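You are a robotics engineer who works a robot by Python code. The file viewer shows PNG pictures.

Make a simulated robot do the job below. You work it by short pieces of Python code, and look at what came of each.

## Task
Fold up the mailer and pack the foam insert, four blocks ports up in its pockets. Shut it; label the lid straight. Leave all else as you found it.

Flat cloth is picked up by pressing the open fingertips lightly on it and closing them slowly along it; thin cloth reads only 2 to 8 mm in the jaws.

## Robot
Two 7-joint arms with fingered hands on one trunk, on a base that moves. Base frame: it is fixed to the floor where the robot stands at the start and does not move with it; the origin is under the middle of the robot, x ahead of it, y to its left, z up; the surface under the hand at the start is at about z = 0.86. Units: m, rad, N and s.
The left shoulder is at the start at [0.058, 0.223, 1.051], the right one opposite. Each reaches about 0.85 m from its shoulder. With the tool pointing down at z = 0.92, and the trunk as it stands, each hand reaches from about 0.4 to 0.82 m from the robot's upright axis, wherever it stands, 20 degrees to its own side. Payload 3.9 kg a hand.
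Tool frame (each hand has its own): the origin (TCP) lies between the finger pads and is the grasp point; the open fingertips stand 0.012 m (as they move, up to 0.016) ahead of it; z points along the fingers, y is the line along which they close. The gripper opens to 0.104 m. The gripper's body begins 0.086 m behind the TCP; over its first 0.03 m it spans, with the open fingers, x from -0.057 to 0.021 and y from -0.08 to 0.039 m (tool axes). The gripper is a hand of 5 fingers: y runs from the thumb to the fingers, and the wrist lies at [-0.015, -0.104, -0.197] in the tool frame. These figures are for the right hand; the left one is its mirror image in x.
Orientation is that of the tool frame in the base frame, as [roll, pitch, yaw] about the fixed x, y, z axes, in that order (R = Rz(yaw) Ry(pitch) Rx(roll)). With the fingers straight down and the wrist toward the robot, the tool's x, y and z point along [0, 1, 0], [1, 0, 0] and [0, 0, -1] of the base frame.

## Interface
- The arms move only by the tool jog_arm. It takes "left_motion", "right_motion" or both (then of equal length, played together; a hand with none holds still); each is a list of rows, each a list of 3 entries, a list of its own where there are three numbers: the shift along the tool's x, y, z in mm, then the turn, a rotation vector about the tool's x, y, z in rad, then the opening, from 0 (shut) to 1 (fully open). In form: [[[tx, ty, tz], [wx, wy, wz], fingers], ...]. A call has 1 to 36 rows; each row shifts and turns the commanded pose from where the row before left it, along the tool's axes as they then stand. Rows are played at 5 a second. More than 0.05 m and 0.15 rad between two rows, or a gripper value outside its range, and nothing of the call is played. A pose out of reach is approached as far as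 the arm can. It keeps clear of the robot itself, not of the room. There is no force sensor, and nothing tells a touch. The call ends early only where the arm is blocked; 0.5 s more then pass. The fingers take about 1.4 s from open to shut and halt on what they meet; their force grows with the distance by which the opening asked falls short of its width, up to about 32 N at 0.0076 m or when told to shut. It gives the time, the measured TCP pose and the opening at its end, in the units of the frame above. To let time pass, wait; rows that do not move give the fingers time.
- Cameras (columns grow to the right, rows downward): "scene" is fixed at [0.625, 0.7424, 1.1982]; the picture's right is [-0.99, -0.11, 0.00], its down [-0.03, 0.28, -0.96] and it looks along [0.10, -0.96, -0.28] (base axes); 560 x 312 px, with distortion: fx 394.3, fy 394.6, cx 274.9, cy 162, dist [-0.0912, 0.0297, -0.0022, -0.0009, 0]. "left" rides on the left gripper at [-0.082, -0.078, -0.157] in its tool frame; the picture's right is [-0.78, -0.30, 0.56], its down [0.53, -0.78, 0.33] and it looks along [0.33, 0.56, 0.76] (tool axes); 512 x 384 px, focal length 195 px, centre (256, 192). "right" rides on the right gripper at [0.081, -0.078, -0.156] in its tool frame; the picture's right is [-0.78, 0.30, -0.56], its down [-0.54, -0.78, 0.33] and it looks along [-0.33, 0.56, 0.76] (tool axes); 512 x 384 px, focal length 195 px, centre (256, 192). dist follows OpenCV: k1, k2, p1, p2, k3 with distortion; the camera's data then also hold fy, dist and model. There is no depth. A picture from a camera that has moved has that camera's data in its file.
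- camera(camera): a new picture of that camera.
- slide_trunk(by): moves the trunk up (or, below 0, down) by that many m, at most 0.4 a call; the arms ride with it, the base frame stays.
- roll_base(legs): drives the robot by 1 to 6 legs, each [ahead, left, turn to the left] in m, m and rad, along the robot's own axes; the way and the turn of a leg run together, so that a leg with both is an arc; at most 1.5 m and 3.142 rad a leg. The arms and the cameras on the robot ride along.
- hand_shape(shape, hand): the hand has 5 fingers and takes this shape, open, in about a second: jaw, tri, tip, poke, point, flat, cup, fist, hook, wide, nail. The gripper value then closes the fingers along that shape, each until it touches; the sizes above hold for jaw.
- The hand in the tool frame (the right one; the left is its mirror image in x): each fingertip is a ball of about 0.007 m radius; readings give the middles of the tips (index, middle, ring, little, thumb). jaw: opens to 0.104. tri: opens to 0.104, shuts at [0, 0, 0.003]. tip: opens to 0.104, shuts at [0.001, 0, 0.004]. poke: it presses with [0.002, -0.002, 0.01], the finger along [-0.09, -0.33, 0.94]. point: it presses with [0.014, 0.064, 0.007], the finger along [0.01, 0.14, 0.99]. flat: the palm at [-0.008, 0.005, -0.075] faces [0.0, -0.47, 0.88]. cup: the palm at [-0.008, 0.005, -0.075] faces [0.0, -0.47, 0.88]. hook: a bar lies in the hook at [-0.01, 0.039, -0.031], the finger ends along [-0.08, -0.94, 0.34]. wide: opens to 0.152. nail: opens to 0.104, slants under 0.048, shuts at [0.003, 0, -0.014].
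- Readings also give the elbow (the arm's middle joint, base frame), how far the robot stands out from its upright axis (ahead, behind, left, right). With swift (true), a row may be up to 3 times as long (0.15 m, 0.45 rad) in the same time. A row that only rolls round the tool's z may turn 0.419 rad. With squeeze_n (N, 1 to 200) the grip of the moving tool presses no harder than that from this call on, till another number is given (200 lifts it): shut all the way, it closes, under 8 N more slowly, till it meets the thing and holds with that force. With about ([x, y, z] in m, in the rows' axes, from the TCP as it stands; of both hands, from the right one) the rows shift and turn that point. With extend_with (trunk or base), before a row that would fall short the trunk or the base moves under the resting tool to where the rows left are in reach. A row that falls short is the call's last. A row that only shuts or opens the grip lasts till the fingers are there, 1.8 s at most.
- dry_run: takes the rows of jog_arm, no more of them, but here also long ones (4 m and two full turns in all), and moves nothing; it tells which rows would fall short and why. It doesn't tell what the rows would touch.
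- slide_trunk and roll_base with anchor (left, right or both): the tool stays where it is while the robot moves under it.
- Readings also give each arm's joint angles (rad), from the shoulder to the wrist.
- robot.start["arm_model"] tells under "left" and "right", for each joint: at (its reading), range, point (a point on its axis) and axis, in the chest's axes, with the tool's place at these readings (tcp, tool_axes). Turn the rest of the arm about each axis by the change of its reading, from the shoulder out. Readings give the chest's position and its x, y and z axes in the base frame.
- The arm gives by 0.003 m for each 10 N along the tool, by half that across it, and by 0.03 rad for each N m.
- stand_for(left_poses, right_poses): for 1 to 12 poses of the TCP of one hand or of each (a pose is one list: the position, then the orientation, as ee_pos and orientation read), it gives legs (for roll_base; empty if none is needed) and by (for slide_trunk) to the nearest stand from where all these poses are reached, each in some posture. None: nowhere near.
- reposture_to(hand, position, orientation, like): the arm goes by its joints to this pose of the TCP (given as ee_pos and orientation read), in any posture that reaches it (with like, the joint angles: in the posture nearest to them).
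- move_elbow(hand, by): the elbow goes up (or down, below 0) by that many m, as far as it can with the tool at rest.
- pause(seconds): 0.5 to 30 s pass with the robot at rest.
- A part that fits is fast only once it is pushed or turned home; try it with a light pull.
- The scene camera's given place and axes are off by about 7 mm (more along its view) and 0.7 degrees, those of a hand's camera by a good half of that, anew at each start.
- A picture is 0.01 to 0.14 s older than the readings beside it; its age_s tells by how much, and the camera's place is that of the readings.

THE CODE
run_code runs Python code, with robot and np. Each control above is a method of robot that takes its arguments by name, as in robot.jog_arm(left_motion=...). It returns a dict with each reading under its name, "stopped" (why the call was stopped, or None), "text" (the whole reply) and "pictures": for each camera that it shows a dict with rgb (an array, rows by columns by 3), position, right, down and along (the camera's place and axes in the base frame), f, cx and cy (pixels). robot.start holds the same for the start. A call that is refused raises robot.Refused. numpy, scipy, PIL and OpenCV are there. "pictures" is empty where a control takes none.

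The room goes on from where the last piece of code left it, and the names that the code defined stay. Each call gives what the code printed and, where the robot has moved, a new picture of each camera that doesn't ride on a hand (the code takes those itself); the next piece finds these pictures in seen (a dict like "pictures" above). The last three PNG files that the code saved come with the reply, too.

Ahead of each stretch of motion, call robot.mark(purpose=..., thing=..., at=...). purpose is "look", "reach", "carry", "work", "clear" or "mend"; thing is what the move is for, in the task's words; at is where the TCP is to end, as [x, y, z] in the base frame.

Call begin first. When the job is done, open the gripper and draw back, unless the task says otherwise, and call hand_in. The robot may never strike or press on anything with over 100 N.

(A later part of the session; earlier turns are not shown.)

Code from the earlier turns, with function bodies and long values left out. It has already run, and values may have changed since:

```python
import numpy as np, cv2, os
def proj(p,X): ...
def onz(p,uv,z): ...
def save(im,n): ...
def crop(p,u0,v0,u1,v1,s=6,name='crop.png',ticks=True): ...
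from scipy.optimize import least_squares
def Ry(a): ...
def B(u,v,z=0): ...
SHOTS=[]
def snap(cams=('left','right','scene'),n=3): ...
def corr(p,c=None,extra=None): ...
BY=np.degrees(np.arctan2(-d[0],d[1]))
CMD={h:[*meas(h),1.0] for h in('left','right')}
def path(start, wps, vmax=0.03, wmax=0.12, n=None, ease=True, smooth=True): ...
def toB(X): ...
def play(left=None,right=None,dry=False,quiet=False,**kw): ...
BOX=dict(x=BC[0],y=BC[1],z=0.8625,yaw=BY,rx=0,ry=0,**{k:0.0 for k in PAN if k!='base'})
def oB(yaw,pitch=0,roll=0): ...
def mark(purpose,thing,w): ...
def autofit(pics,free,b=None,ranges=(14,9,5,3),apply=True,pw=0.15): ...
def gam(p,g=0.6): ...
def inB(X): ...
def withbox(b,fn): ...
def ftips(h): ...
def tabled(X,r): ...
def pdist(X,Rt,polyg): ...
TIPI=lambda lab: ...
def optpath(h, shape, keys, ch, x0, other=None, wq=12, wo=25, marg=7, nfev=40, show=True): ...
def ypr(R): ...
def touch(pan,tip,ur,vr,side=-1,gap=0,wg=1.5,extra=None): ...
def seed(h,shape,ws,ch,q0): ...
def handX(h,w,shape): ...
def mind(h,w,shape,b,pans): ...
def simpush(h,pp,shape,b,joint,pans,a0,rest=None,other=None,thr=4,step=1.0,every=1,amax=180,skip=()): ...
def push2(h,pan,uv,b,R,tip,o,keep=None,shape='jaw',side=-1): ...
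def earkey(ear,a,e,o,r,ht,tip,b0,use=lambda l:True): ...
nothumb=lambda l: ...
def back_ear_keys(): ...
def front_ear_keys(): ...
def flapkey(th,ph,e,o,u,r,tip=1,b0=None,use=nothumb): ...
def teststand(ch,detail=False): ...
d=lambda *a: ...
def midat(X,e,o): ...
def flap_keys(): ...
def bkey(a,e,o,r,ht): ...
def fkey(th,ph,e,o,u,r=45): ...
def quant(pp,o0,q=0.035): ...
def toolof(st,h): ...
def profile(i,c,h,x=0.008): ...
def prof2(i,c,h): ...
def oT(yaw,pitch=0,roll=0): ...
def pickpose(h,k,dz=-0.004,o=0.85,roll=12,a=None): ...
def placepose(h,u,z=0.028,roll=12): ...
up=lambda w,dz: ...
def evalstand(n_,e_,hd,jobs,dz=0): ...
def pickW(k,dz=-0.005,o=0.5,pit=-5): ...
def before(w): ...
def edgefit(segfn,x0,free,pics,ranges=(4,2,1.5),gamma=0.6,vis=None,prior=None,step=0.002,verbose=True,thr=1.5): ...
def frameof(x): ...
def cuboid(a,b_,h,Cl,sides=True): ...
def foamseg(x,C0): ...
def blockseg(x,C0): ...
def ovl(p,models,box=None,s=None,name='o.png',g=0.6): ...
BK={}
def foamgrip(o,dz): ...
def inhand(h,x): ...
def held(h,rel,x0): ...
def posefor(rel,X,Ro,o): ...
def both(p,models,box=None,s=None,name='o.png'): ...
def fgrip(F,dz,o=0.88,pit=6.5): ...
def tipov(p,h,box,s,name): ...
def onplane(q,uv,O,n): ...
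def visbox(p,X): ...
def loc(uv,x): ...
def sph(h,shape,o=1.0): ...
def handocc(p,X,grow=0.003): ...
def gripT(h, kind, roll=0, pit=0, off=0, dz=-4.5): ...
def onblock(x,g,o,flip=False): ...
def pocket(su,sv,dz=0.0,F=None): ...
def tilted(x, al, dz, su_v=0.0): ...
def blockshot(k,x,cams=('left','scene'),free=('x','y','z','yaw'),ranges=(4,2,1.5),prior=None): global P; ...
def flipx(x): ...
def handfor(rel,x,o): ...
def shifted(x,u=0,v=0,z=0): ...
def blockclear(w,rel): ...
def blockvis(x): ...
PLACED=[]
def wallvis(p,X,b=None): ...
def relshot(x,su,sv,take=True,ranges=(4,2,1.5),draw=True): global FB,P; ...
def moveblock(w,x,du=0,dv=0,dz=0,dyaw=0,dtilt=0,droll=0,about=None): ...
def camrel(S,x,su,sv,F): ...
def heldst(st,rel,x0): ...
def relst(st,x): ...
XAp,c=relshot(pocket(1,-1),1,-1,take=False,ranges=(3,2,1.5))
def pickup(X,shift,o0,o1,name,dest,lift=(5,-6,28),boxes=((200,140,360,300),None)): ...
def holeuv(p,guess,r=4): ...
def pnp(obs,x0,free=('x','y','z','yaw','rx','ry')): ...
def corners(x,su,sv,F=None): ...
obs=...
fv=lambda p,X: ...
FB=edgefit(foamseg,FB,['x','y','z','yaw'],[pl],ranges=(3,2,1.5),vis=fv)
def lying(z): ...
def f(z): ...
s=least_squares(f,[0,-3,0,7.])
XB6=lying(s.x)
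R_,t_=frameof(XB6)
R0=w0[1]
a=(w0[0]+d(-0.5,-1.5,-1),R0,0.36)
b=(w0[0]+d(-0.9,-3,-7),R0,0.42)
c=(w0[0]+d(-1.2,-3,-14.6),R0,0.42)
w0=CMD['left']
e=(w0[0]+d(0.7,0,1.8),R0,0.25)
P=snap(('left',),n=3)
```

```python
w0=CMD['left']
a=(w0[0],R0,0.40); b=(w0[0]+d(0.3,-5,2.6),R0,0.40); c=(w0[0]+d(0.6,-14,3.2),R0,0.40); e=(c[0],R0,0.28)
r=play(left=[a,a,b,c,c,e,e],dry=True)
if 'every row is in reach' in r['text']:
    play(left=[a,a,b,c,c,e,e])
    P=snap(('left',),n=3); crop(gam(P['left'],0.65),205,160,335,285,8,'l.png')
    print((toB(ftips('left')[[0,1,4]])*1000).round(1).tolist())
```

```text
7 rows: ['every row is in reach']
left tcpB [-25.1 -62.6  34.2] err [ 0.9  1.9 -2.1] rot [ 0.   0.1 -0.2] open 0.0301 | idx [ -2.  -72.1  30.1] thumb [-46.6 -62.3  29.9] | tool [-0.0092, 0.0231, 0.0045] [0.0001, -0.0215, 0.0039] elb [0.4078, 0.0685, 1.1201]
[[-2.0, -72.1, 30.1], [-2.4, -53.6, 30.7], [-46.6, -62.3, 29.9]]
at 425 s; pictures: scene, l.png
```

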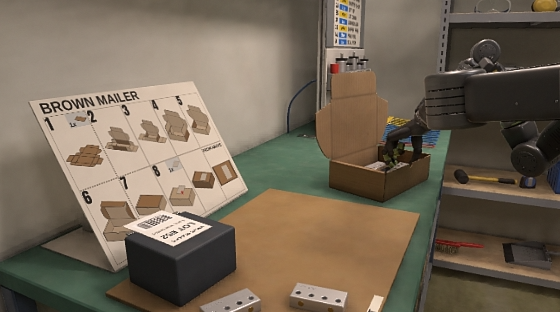

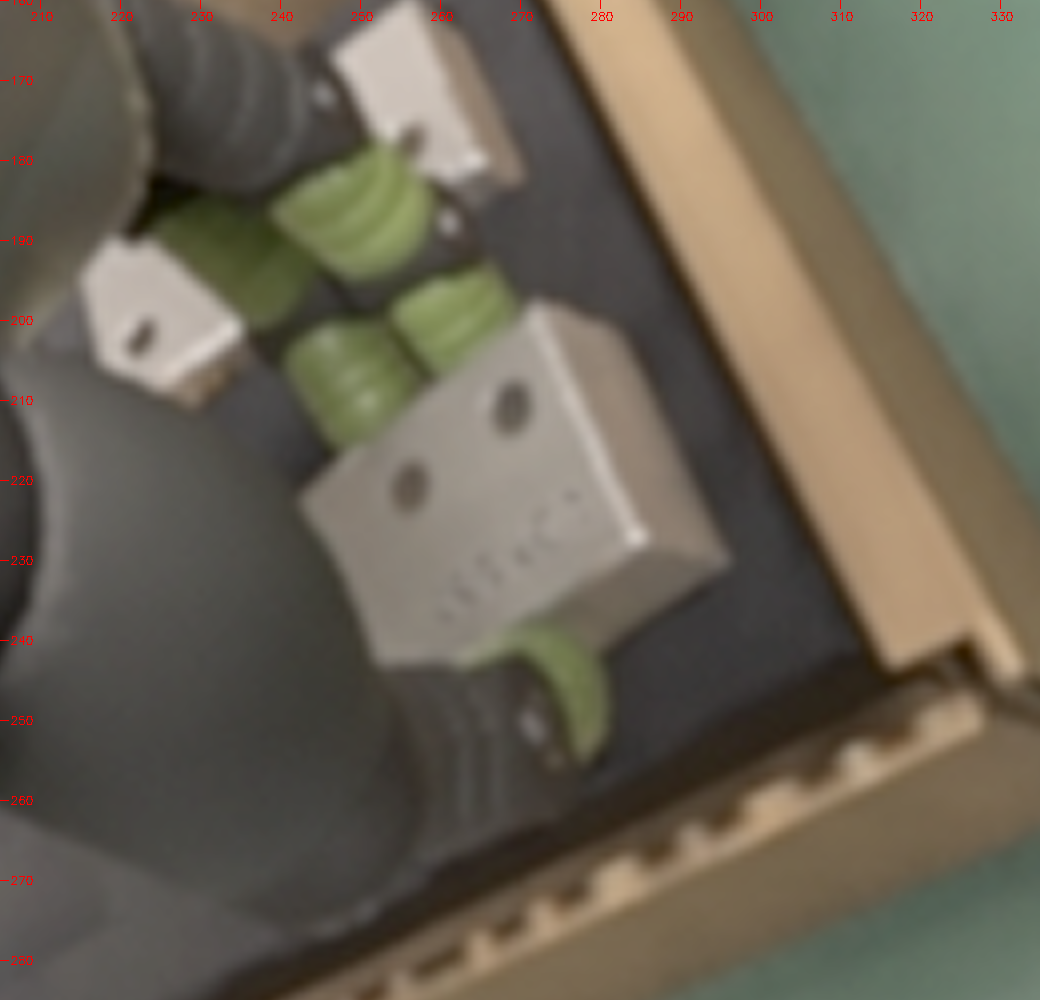

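```python
def measB(guess,cor):
    global FB
    pl=P['left']; uv=holeuv(pl,guess)
    obs=[(pl,(-9,-6.8,0),uv[0],3),(pl,(-27,-6.8,0),uv[1],3)]+[(pl,L,u_,w_) for L,u_,w_ in cor]
    return obs
pl=P['left']
FB=edgefit(foamseg,FB,['x','y','z','yaw'],[pl],ranges=(4,2,1.5),vis=fv)
obs=measB([(256.5,221),(269,211)],[((-35.7,-17,0),(271.8,197.3),1),((-35.7,17,0),(285,228),1),((-35.7,17,-18),(296.3,230.7),0.7),((-35.7,-17,-18),(282.2,200.8),0.7)])
s=least_squares(f,[0,-3,0,7.]); XB7=lying(s.x); print(s.x.round(1),s.fun.round(1)); print(corners(XB7,-1,-1).round(1).tolist(), 'foam',inB(frameof(FB)[1]).round(1))
relB=inhand('left',XB7)
w0=CMD['left']
play(left=[(w0[0]+d(0,3.5,0.8),R0,w0[2]),(w0[0]+d(0,7.0,1.0),R0,w0[2])])
P=snap(('left',),n=3); pl=P['left']; x=held('left',relB,XB7)
FB=edgefit(foamseg,FB,['x','y','z','yaw'],[pl],ranges=(4,2,1.5),vis=fv)
print(corners(x,-1,-1).round(1).tolist(), 'foam',inB(frameof(FB)[1]).round(1))
ovl(pl,[(blockseg,x),(foamseg,FB)],name='l.png',box=(205,160,335,285));
```

```text
{'x': 471.7, 'y': -268.5, 'z': 877.6, 'yaw': -39.0} n [289] med 0.22
[  1.1 -10.9   0.8   8.3] [ 1.4 -0.6 -0.5  0.6 -0.3  0.9 -0.7 -0.8 -1.  -0.7 -0.2  1.   0.1]
[[-16.4, 24.5, -9.0], [17.6, 25.0, -9.0], [-15.4, -46.1, 1.3], [18.6, -45.6, 1.3]] foam [ 8.6  9.  15.1]
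left tcpB [-26.6 -57.4  37.4] err [-0.6  0.1  0.1] rot [-0.   0.2 -0.2] open 0.0313 | idx [ -2.7 -66.5  34.6] thumb [-48.3 -56.2  33.7] | tool [-0.0088, 0.024, 0.0032] [0.001, -0.0217, 0.0033] elb [0.41, 0.0762, 1.1213]
{'x': 468.9, 'y': -271.8, 'z': 875.9, 'yaw': -39.3} n [344] med 0.27
[[-17.8, 33.8, -4.2], [16.2, 34.4, -4.2], [-16.4, -36.8, 6.2], [17.6, -36.2, 6.2]] foam [ 8.6  4.7 13.4]
at 427 s; pictures: scene, l.png
```

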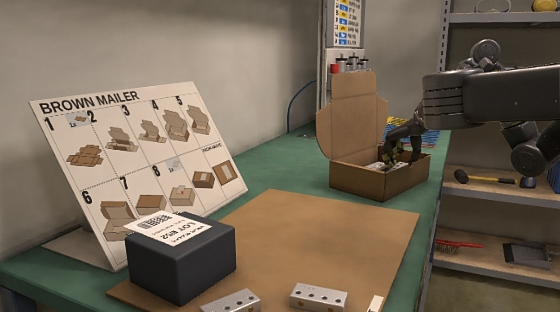

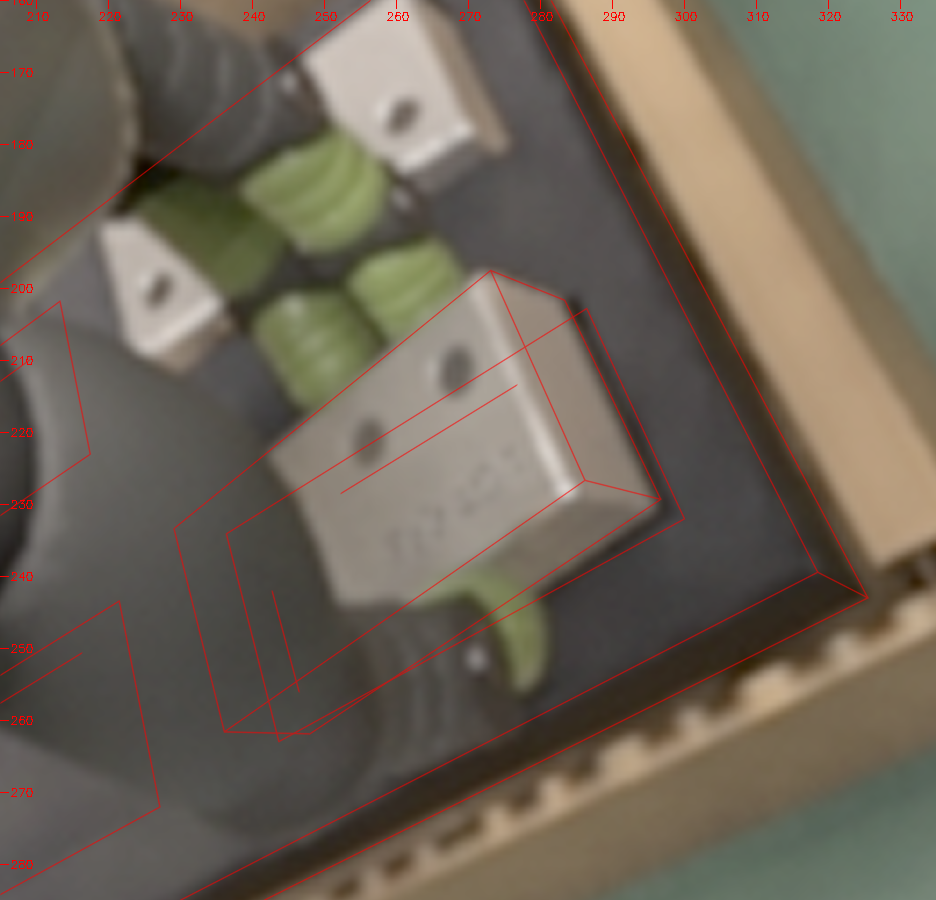

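```python
FB.update(x=0.4655,y=-0.2728,z=0.8838,yaw=-38.8); FB0=dict(FB)
def fv2(p,X):
    R,t=frameof(FB0); L=(X-t)@R; return fv(p,X)&(L[:,1]>-0.096)&(L[:,2]>-0.002)
for S in (SHOTS[-5],SHOTS[-2],SHOTS[-1]):
    p=S['left']; print(p['st']['time'])
    Fx=edgefit(foamseg,FB0,['x','y','yaw'],[p],ranges=(3,2,1.5),vis=fv2,prior={'yaw':2})
    Ax=edgefit(lambda x,C:blockseg(dict(x,sides=False),C),dict(XAp,rx=0.,ry=0.),['x','y','yaw'],[p],ranges=(3,2,1.5),gamma=1,prior={'yaw':1})
    if S is SHOTS[-2]:
        FB=Fx; s=least_squares(f,[0,-3,0,7.]); XB7=lying(s.x); print(' lying',s.x.round(1),s.fun.round(1),corners(XB7,-1,-1).round(1).tolist()); relB=relst(p['st'],XB7)
FB=Fx; pl=P['left']; x=held('left',relB,XB7)
print(corners(x,-1,-1).round(1).tolist(), 'foam',inB(frameof(FB)[1]).round(1))
ovl(pl,[(blockseg,x),(foamseg,FB),(blockseg,Ax)],name='l.png',box=(205,160,335,285)); crop(gam(pl,0.55),255,185,315,250,15,'c.png');
```

```text
418.6
{'x': 465.1, 'y': -272.7, 'yaw': -39.0} n [185] med 0.22
{'x': 459.0, 'y': -331.1, 'yaw': 50.8} n [45] med 0.09
425.0
{'x': 470.7, 'y': -265.9, 'yaw': -39.0} n [133] med 0.24
{'x': 459.0, 'y': -331.5, 'yaw': 51.4} n [35] med 0.14
 lying [ -0.3 -15.5   0.4   9. ] [ 0.4 -0.1 -0.3  0.1 -0.1  0.1 -0.  -0.1 -0.1 -0.2  0.3  0.6  0. ] [[-17.5, 20.1, -9.0], [16.5, 20.3, -9.0], [-17.0, -50.4, 2.1], [17.0, -50.2, 2.1]]
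426.7
{'x': 283.8, 'y': -498.4, 'yaw': -38.8} n [] med 0.0
{'x': 459.8, 'y': -329.8, 'yaw': 51.3} n [45] med 0.13
[[-19.1, 323.7, -5.8], [14.9, 323.9, -5.8], [-18.8, 253.2, 5.3], [15.2, 253.4, 5.3]] foam [   7.5 -287.9   21.3]
at 427 s; pictures: l.png, c.png
```

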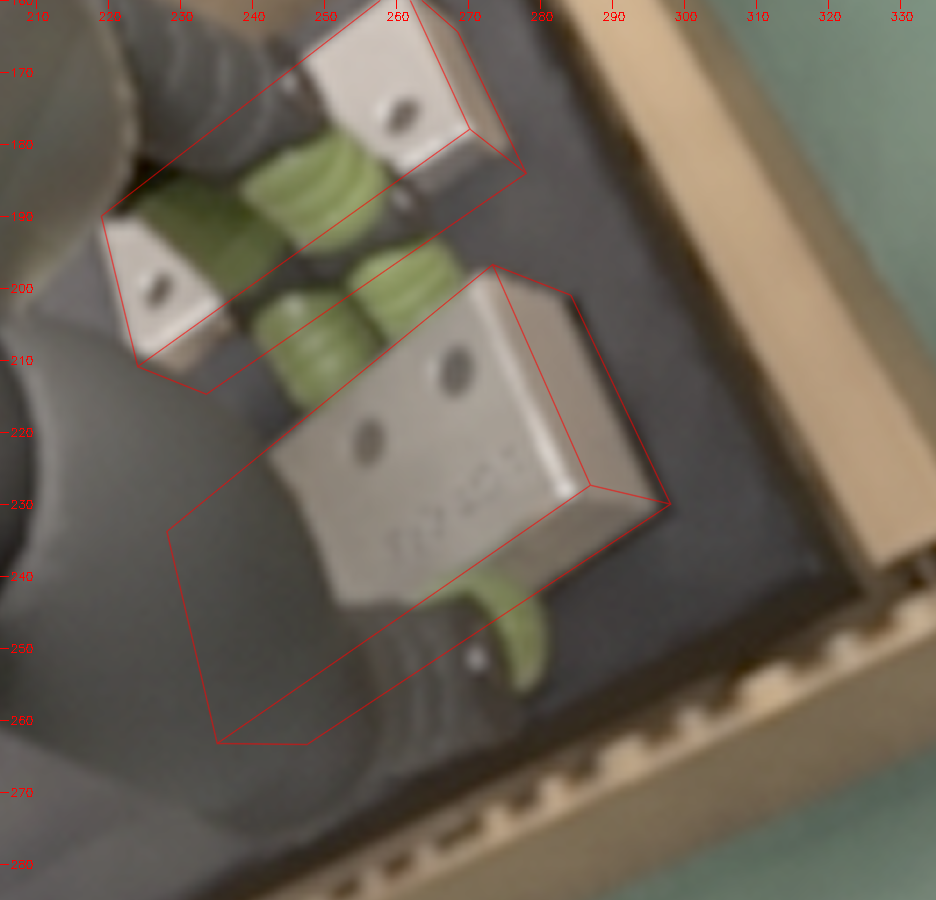

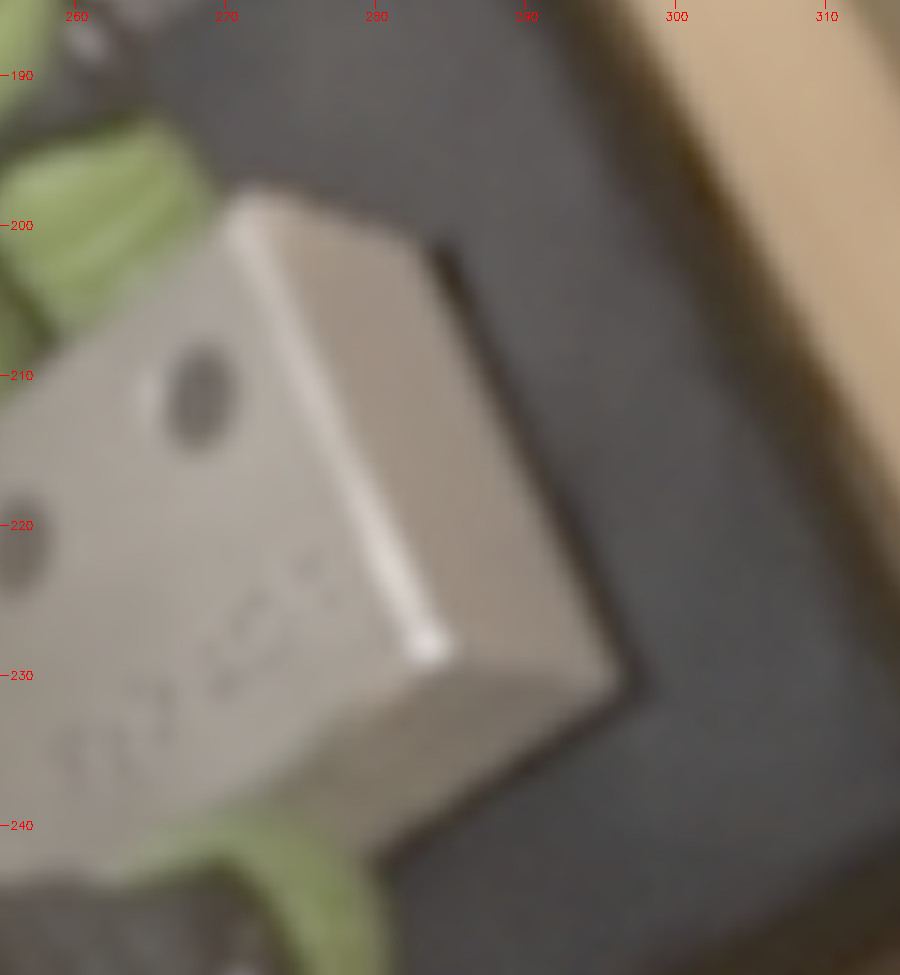

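```python
FB=dict(FB0); FB.update(x=0.4651,y=-0.2731,yaw=-38.9)
s=least_squares(f,[0,-3,0,7.]); XB7=lying(s.x); print(' lying',s.x.round(1),s.fun.round(1),corners(XB7,-1,-1).round(1).tolist()); relB=relst(SHOTS[-2]['left']['st'],XB7)
FB.update(x=0.4659,y=-0.2714)
x=held('left',relB,XB7); print(corners(x,-1,-1).round(1).tolist())
R_,t_=frameof(FB); print('pocket corners seen',((onz(corr(pl),[[285,201.2],[298.3,231.3]],t_[2])-t_)@R_*1000-[-FB['pu']*1000,-FB['pv']*1000,0]).round(1).tolist())
ovl(pl,[(blockseg,x),(foamseg,FB)],name='l.png',box=(235,175,325,265));
```

```text
lying [ 0.1 -5.3  0.7  7.6] [ 0.1 -0.2 -0.1  0.1  0.   0.3  0.2 -0.4 -0.3 -0.2  0.1  0.8  0.1] [[-17.4, 30.2, -9.0], [16.6, 30.6, -9.0], [-16.5, -40.5, 0.5], [17.5, -40.1, 0.5]]
[[-18.4, 33.6, -5.8], [15.6, 34.0, -5.8], [-17.5, -37.2, 3.7], [16.5, -36.8, 3.7]]
pocket corners seen [[18.0, -36.8, 0.0], [-17.6, -36.0, 0.0]]
at 427 s; pictures: l.png
```

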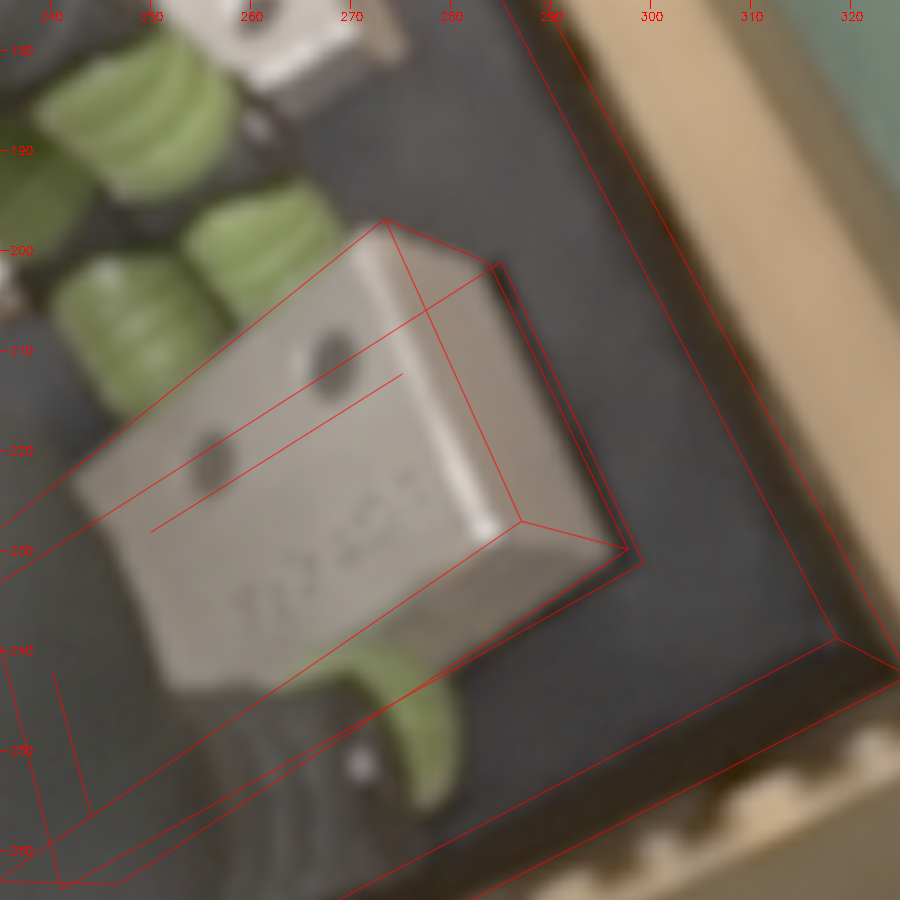

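```python
w0=CMD['left']; R_,t_=frameof(x); E=t_+R_@[0.0357,0,-0.018]
a=moveblock(w0,x,0.3,1.3,0,0,-1.0,0,about=E); b=moveblock(w0,x,0.4,1.5,-0.3,0,-3.3,0,about=E)
c=(b[0]+d(0.5,0,0),b[1],0.33); e=(b[0]+d(1.2,0,0.5),b[1],0.39)
play(left=[a,b,b,c,e,e])
e1=(e[0]+d(1,1,15),e[1],0.39); e2=(e[0]+d(3,45,76),oB(3,0.5),0.5)
mark('clear','block B',e2)
play(left=quant(path(e,[e1,e2],vmax=0.028),0.39,0.03))
P=snap(('left','right'),n=4); FB.update(x=0.4653,y=-0.2728); FB['full']={(1,-1),(-1,-1)}
XBp,c=relshot(pocket(-1,-1,-0.001),-1,-1,take=False,ranges=(3,2,1.5))
```

```text
left tcpB [-23.6 -57.4  36.3] err [ 0.9 -0.2  1.5] rot [ 0.2  0.4 -0.1] open 0.0403 | idx [  4.  -65.8  32.3] thumb [-51.1 -56.8  33.8] | tool [-0.0084, 0.0276, 0.0038] [0.0002, -0.0275, 0.0022] elb [0.4016, 0.0668, 1.1243]
left tcpB [-20.9 -13.  111.2] err [ 0.5 -0.8  0.4] rot [ 0.3 -0.   0.2] open 0.0505 | idx [ 12.7 -18.4 107.5] thumb [-54.7 -14.9 107.2] | tool [-0.0073, 0.0333, 0.0039] [0.0, -0.0338, 0.0038] elb [0.4374, 0.0997, 1.1534]
{'x': 411.3, 'y': -288.9, 'z': 890.3, 'yaw': 52.5, 'rx': -0.5, 'ry': -1.4} n [114, 147] med 0.15
{'x': 467.4, 'y': -271.2, 'z': 883.3, 'yaw': -39.4} n [393, 470] med 0.28
bottom corners in pocket (u,v,z) [[-17.1, 35.9, -10.3], [16.9, 37.0, -10.0], [-14.8, -35.4, -12.0], [19.2, -34.3, -11.6]] centre [  1.1   0.8 -11. ] dyaw 1.9 | foam in box [ 7.   4.2 20.8] -0.4
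  left alone [  0.9   0.2 -11. ] 1.6
  right alone [  1.7   1.  -11. ] 2.6
at 431 s; pictures: scene, l.png, r.png
```

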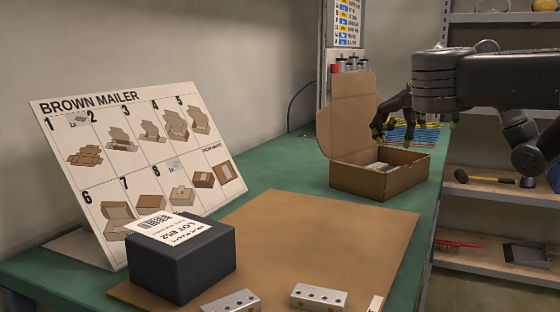

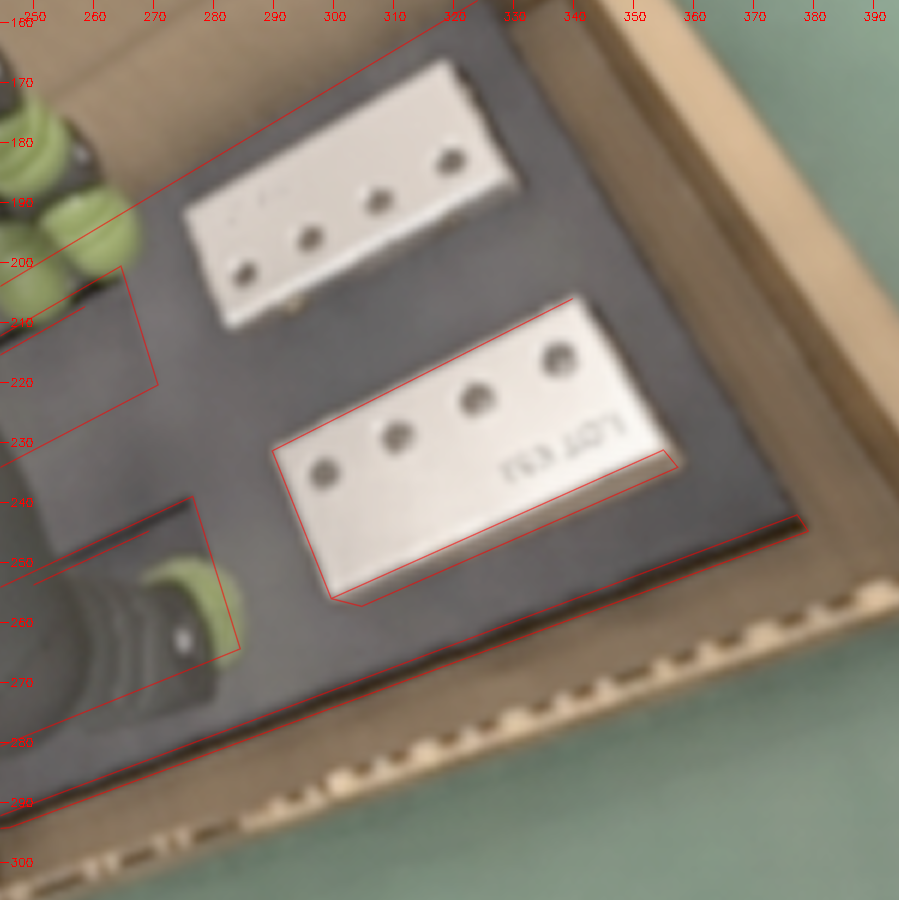

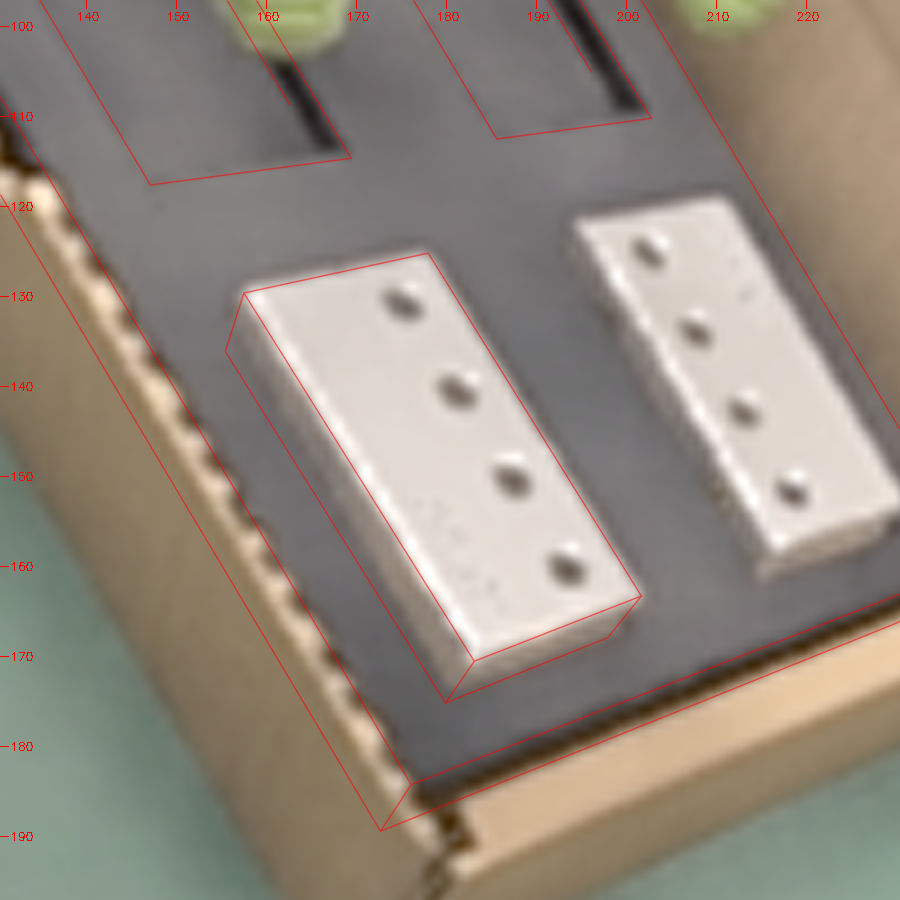

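```python
XBp.update(rx=0.,ry=0.,z=XAp['z']); PLACED.append(XBp)
P.update(snap(('scene',)))
autofit([P['right'],P['scene'],P['left']],['x','y','yaw','front','sideL','sideR'],ranges=(3,2),pw=0.5)
print('foam in box',inB(frameof(FB)[1]).round(1),round(FB['yaw']-BY,1))
for c_ in('left','right'):
    b_=autofit([P[c_]],['x','y','yaw'],ranges=(2,),apply=False); F_=edgefit(foamseg,FB,['x','y','yaw'],[P[c_]],ranges=(2,1.5),vis=lambda p,X: np.all([wallvis(p,X)]+[blockvis(b)(p,X) for b in PLACED],0))
    print(c_,withbox(b_,lambda: inB(frameof(F_)[1]).round(1)),round(F_['yaw']-b_['yaw'],1))
both(P['left'],[(foamseg,FB)],name='l.png',box=(190,100,512,360),s=3.8); both(P['right'],[(foamseg,FB)],name='r.png',box=(60,10,300,230),s=4.5);
```

```text
{'x': 0.4586, 'y': -0.2702, 'yaw': -39.2, 'front': 88.4, 'sideL': 87.5, 'sideR': 87.8} n 465 med 0.47 centre n,e [ 0.5223 -0.1025]
foam in box [ 7.4  4.7 20.8] -0.2
{'x': 0.4587, 'y': -0.2701, 'yaw': -39.4} n 145 med 0.44 centre n,e [ 0.5224 -0.1024]
{'x': 467.6, 'y': -271.2, 'yaw': -39.4} n [392] med 0.2
left [ 7.6  4.8 20.8] -0.0
{'x': 0.4583, 'y': -0.2704, 'yaw': -39.2} n 122 med 0.28 centre n,e [ 0.5221 -0.1028]
{'x': 467.0, 'y': -271.1, 'yaw': -39.4} n [365] med 0.23
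right [ 7.2  5.  20.8] -0.2
at 431 s; pictures: l.png, r.png
```

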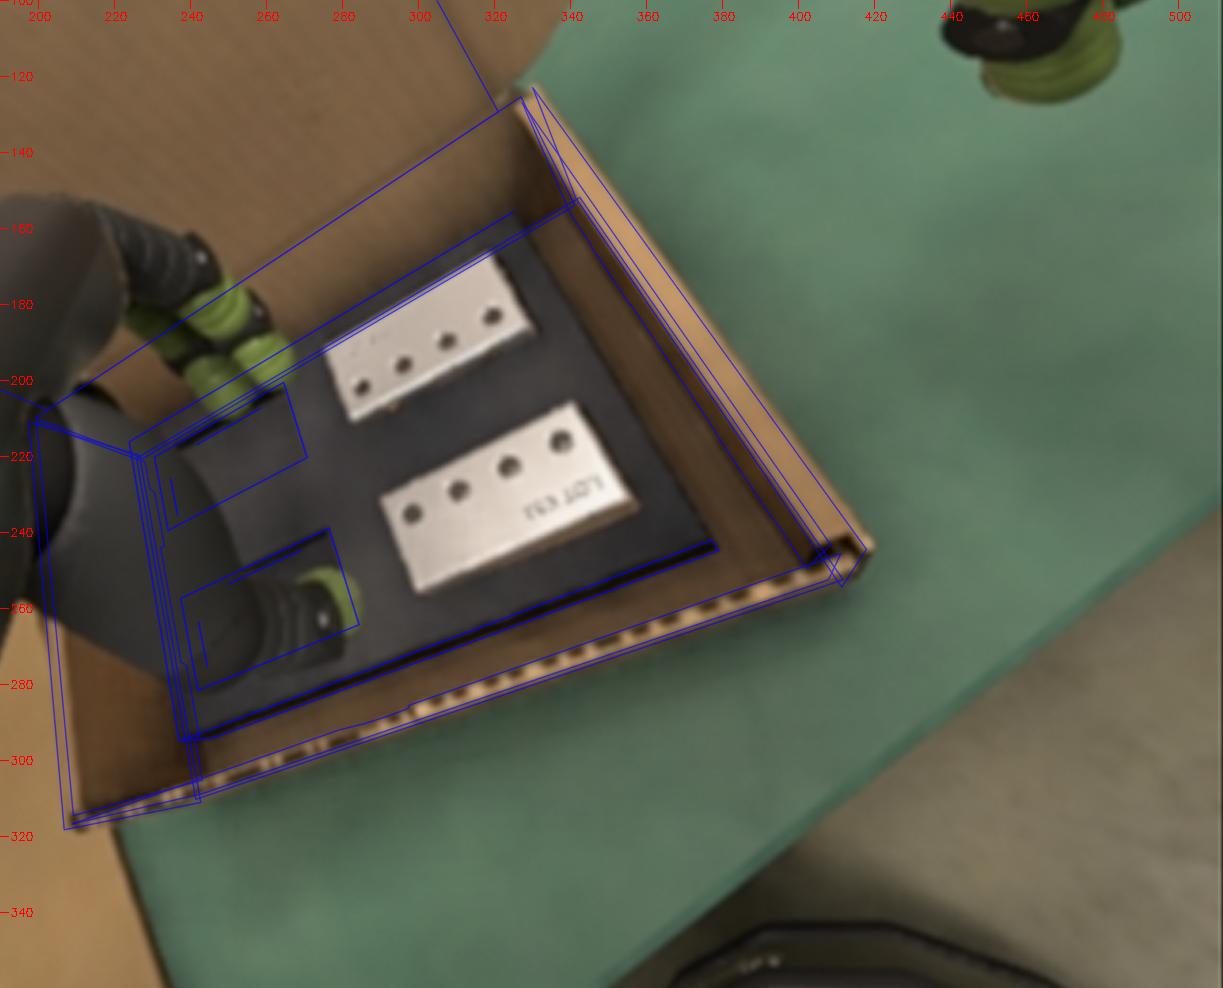

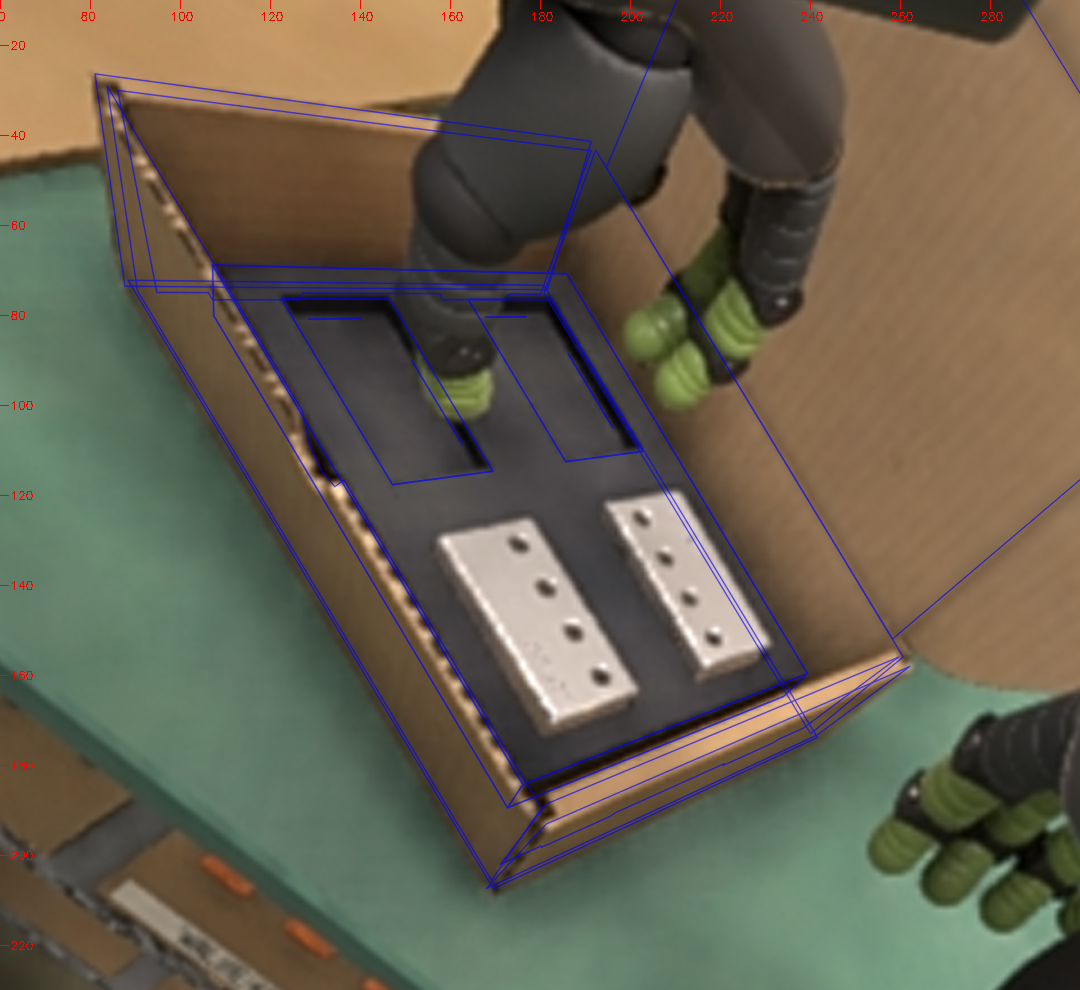

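```python
GC=gripT('left','L',14,1,5,-5.8)
gC=onblock(BK['C'],GC,0.82); hC=up(gC,0.022)
w0=CMD['left']
m1=(B(-0.05,0.16,0.116),oB(8,1,5),0.65); m2=(hC[0]+d(18,-55,48),gC[1],0.82)
pp=quant(path(w0,[m1,m2,hC],vmax=0.044),w0[2],0.03)
print(min(mind('left',w,'tri',BOX,['sideL','stripL','front','wingL','lid'])[:2] for w in pp))
r=play(left=pp,dry=True)
if 'every row is in reach' in r['text']:
    mark('reach','block C',gC)
    play(left=pp)
    XC=blockshot('C',BK['C'])
    ovl(P['left'],[(blockseg,XC)],name='l.png',box=(130,110,360,320)); ovl(P['scene'],[(blockseg,XC)],name='s.png',box=(230,212,390,312));
```

```text
(np.float64(35.80714594022932), 'front:th')
17 rows: ['every row is in reach']
left tcpB [-216.3  516.2   46.4] err [-1.1 -0.3  4. ] rot [ 0.2 -0.1  0.1] open 0.0853 | idx [-168.   529.6   41.2] thumb [-262.1  496.4   41.9] | tool [-0.0087, 0.0495, 0.0041] [-0.0003, -0.05, 0.0036] elb [0.4048, 0.5424, 1.1562]
{'x': 619.9, 'y': 272.0, 'z': 885.8, 'yaw': -14.7} n [144, 108] med 0.22
tips in block [[48.7, -13.9, 17.9], [48.0, 3.5, 22.9], [-50.7, -5.0, 18.7]]
at 435 s; pictures: scene, l.png, s.png
```

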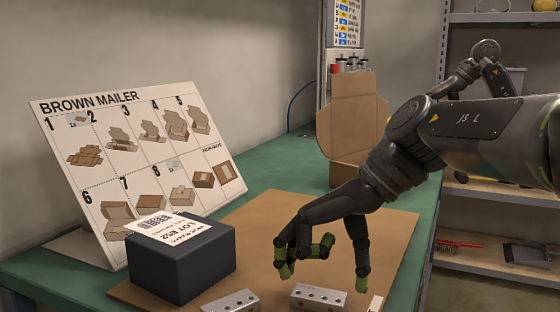

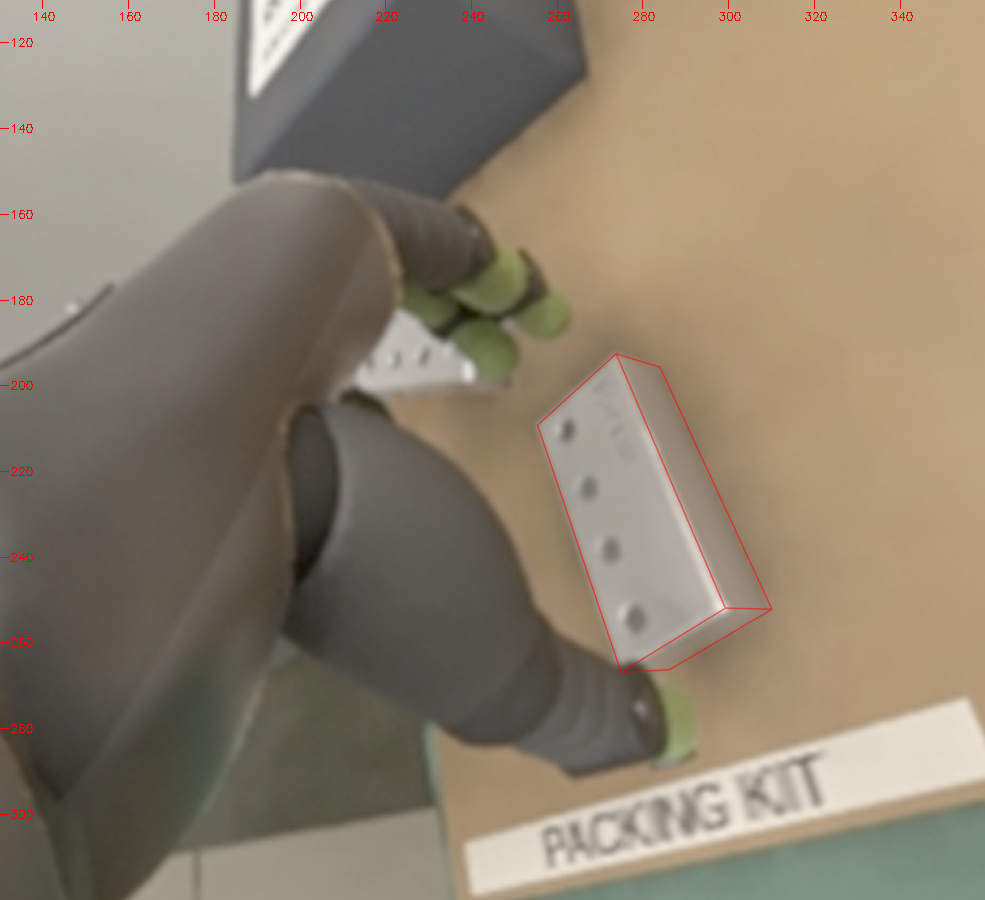

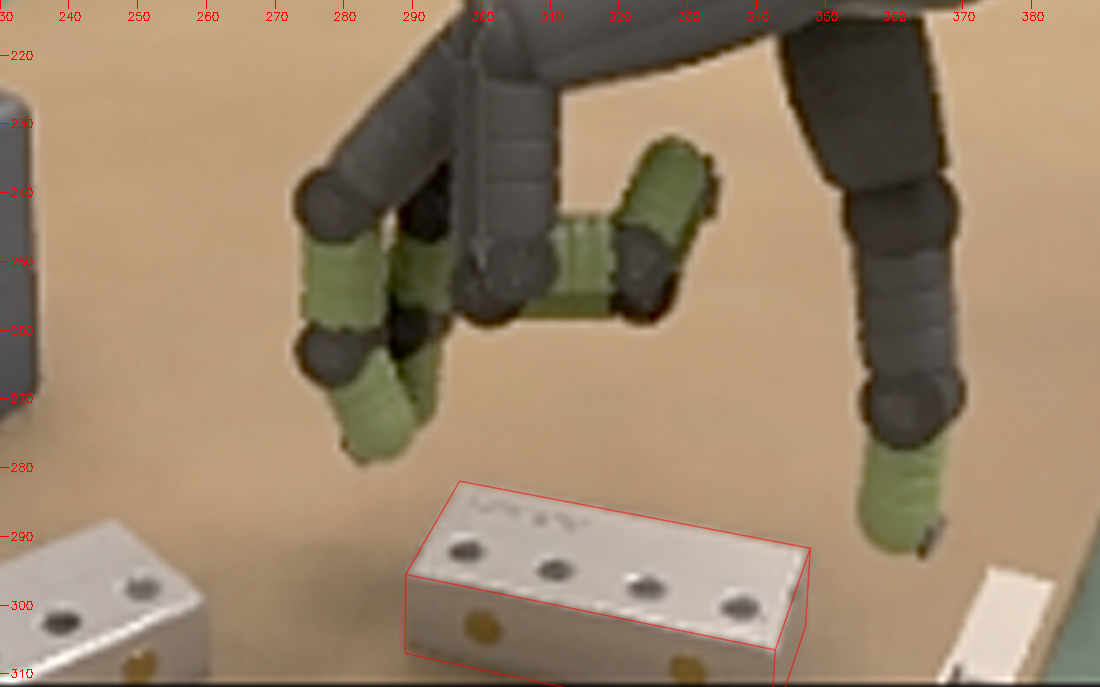

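```python
def pickup(X,shift,ztgt,o0,o1,name,dest,lift=(5,-6,28)):
    R_,t_=frameof(X); w0=CMD['left']
    g=(w0[0]+R_@np.array(shift)/1000,w0[1],o0)
    play(left=path(w0,[g],n=3,ease=False),quiet=True)
    tp=(ftips('left')[[0,1,4]]-t_)@R_*1000; print('down',tp.round(1).tolist()); e=ztgt-tp[:,2].mean()
    if abs(e)>0.9: g=up(g,e/1000); print('adjust',round(e,1))
    play(left=[(g[0],g[1],o0-0.04),(g[0],g[1],(o0+o1)/2),(g[0],g[1],o1),(g[0],g[1],o1)])
    X1=blockshot(name,X,free=('x','y','yaw'))
    rel=inhand('left',X1); mark('carry',name,dest); w0=CMD['left']; l=np.array(lift,float)
    play(left=[up(w0,0.005),(w0[0]+d(*(l*[0.35,0.35,0.55])),w0[1],w0[2]),(w0[0]+d(*l),w0[1],w0[2])])
    e=held('left',rel,X1); print('expect',{k:round(float(v),4) for k,v in e.items() if k in('x','y','z','yaw','rx','ry')})
    X2=blockshot(name,e,free=('x','y','z','yaw','rx','ry'),prior={'rx':0.3,'ry':0.3})
    save(np.hstack([crop(gam(S['left'],0.8),225,175,315,280,7,None) for S in SHOTS[-2:]]),'l.png')
    uv=proj(corr(P['scene']),frameof(X2)[1])[0]; ovl(P['scene'],[(blockseg,X2)],name='s.png',box=(uv[0]-60,uv[1]-55,uv[0]+60,uv[1]+35))
    return X2
XC2=pickup(XC,(0.8,0.5,-24.8),-5.4,0.82,0.62,'block C',onblock(pocket(1,1),GC,0.66,True),lift=(3,-6,28))
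```

```text
down [[50.9, -13.5, -8.1], [50.2, 3.9, -3.1], [-48.6, -4.6, -7.3]]
left tcpB [-214.5  517.5   20.5] err [0.2 0.2 2.9] rot [ 0.2 -0.   0.1] open 0.067 | idx [-174.2  528.7   13.9] thumb [-251.6  502.    16.3] | tool [-0.0077, 0.0413, 0.0055] [0.0, -0.0402, 0.0037] elb [0.4085, 0.5394, 1.1525]
{'x': 619.5, 'y': 271.6, 'yaw': -13.7} n [112, 93] med 0.22
tips in block [[42.8, -12.3, -9.3], [42.8, 3.2, -3.7], [-38.5, -3.0, -7.0]]
left tcpB [-209.5  510.6   49.5] err [ 2.2 -0.7  3.9] rot [ 0.1 -0.1  0.1] open 0.0671 | idx [-169.1  520.5   43.9] thumb [-246.8  493.2   45.7] | tool [-0.0087, 0.0409, 0.0043] [-0.0014, -0.0412, 0.0028] elb [0.41, 0.5343, 1.1581]
expect {'x': 0.619, 'y': 0.2631, 'z': 0.9147, 'yaw': -13.6417, 'rx': -0.1171, 'ry': -0.1085}
{'x': 619.0, 'y': 263.4, 'z': 914.2, 'yaw': -13.9, 'rx': -0.6, 'ry': -0.2} n [113, 139] med 0.18
tips in block [[42.4, -13.7, -8.1], [42.8, 3.1, -3.3], [-39.6, -5.0, -5.9]]
at 439 s; pictures: scene, l.png, s.png
```

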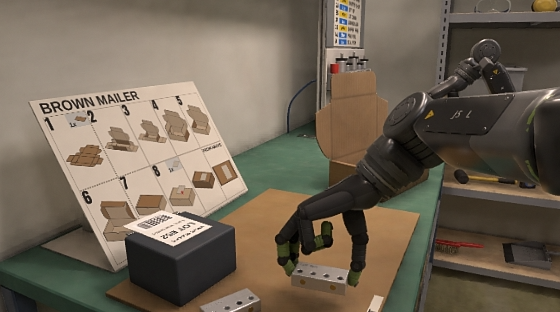

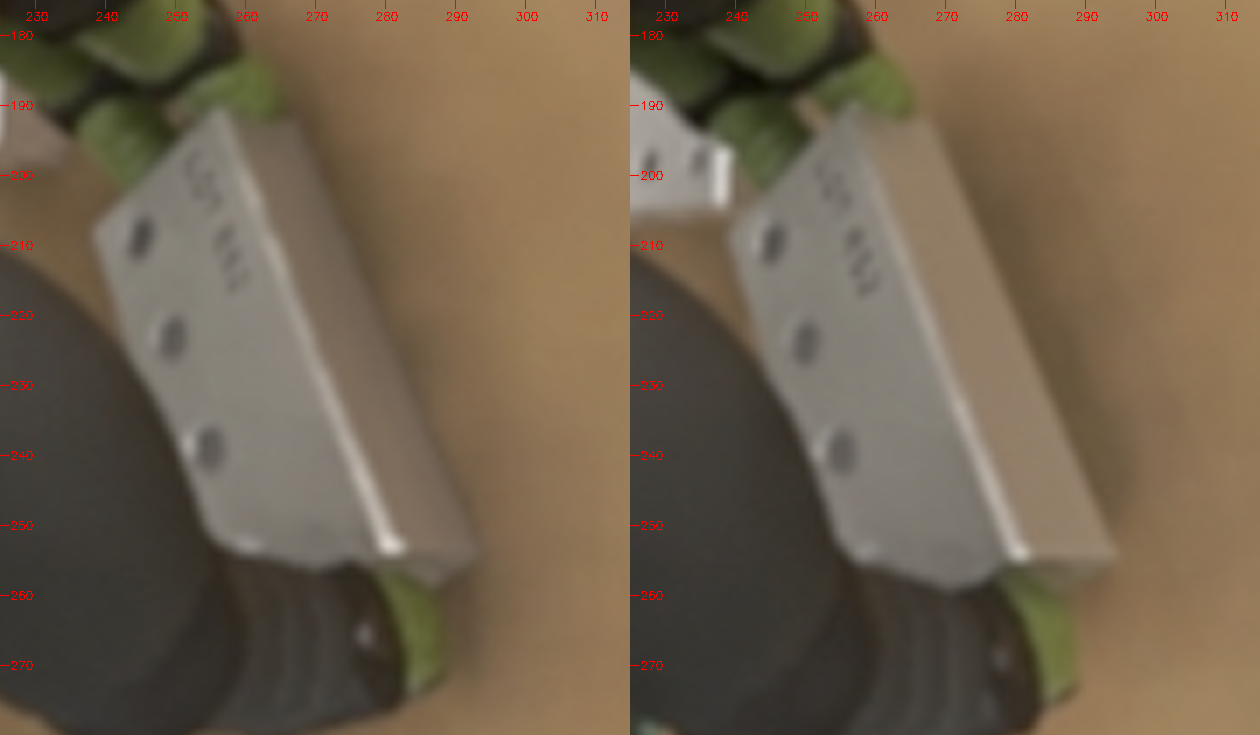

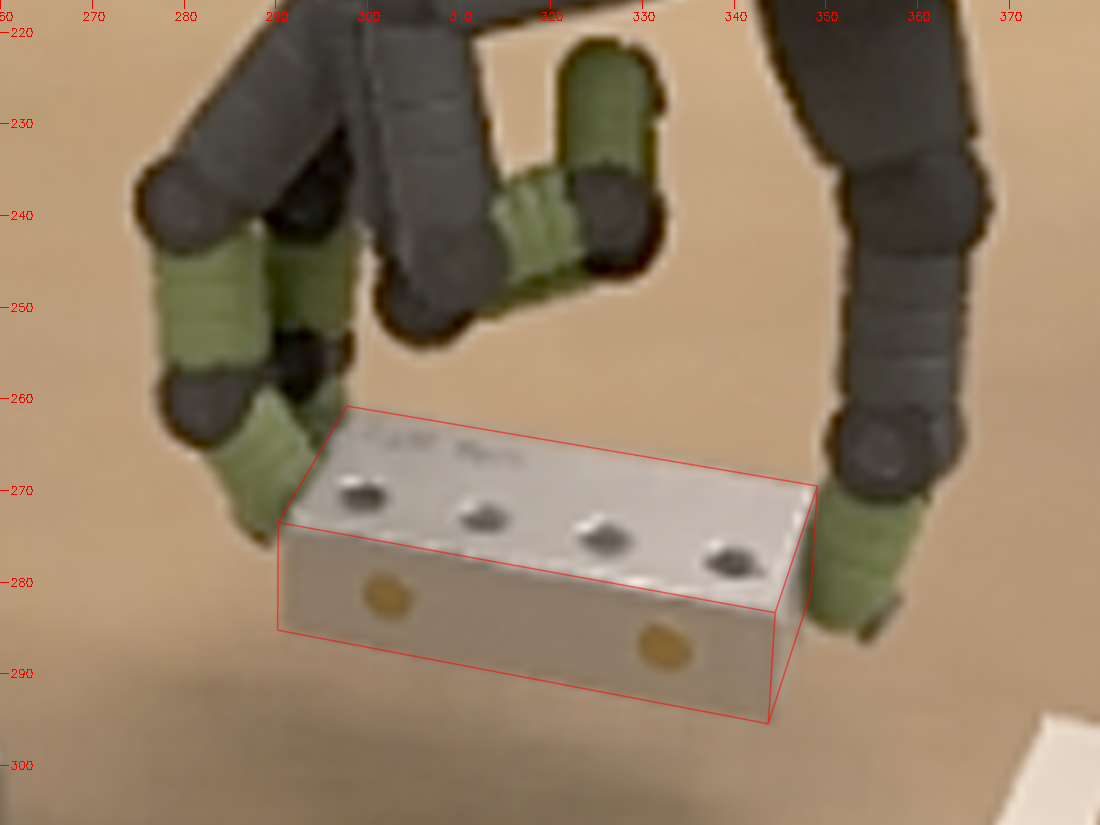

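```python
xc=flipx(XC2); relC=inhand('left',xc)
def tiltedR(x,al,dz=0):
    R,t=frameof(x); E=t+R@[-x['a'],0,-x['h']]; R2=R@Ry(-al); t2=E-R2@[-x['a'],0,-x['h']]+[0,0,dz]
    y=dict(x); y.update(x=t2[0],y=t2[1],z=t2[2],ry=-al); return y
o=CMD['left'][2]; w0=CMD['left']
xh=shifted(tiltedR(pocket(1,1),5),-1,0,11)
hov=handfor(relC,xh,o); print(ypr(hov[1]))
m1=(B(-0.165,0.40,0.102),oB(0,0,14),o); m2=(B(-0.04,0.16,0.120),oB(-68,-3,14),o); m3=(hov[0]+d(-8,-3,56),hov[1],o)
pp=path(w0,[m1,m2,m3,hov],vmax=0.04,wmax=0.14)
fine=path(w0,[m1,m2,m3,hov],n=90)
print('block',min(blockclear(w,relC) for w in fine),'hand',[min(mind('left',(w[0],w[1],0.68),'tri',BOX,[k])[:2] for w in fine) for k in ['lid','back','wingL','front','inL','stripL']])
r=play(left=pp,dry=True)
```

```text
[-92.62218781  -4.36473359  14.4912457 ]
block (19.0, 'back') hand [(np.float64(6.524643804235584), 'lid:lit'), (np.float64(18.840124433049173), 'back:lit'), (np.float64(32.88531028451325), 'wingL:palm'), (np.float64(56.16188279197693), 'front:idxT'), (np.float64(6.476269429814115), 'inL:th'), (np.float64(8.193704543573597), 'stripL:th')]
21 rows: ['every row is in reach']
at 439 s; pictures: scene
```

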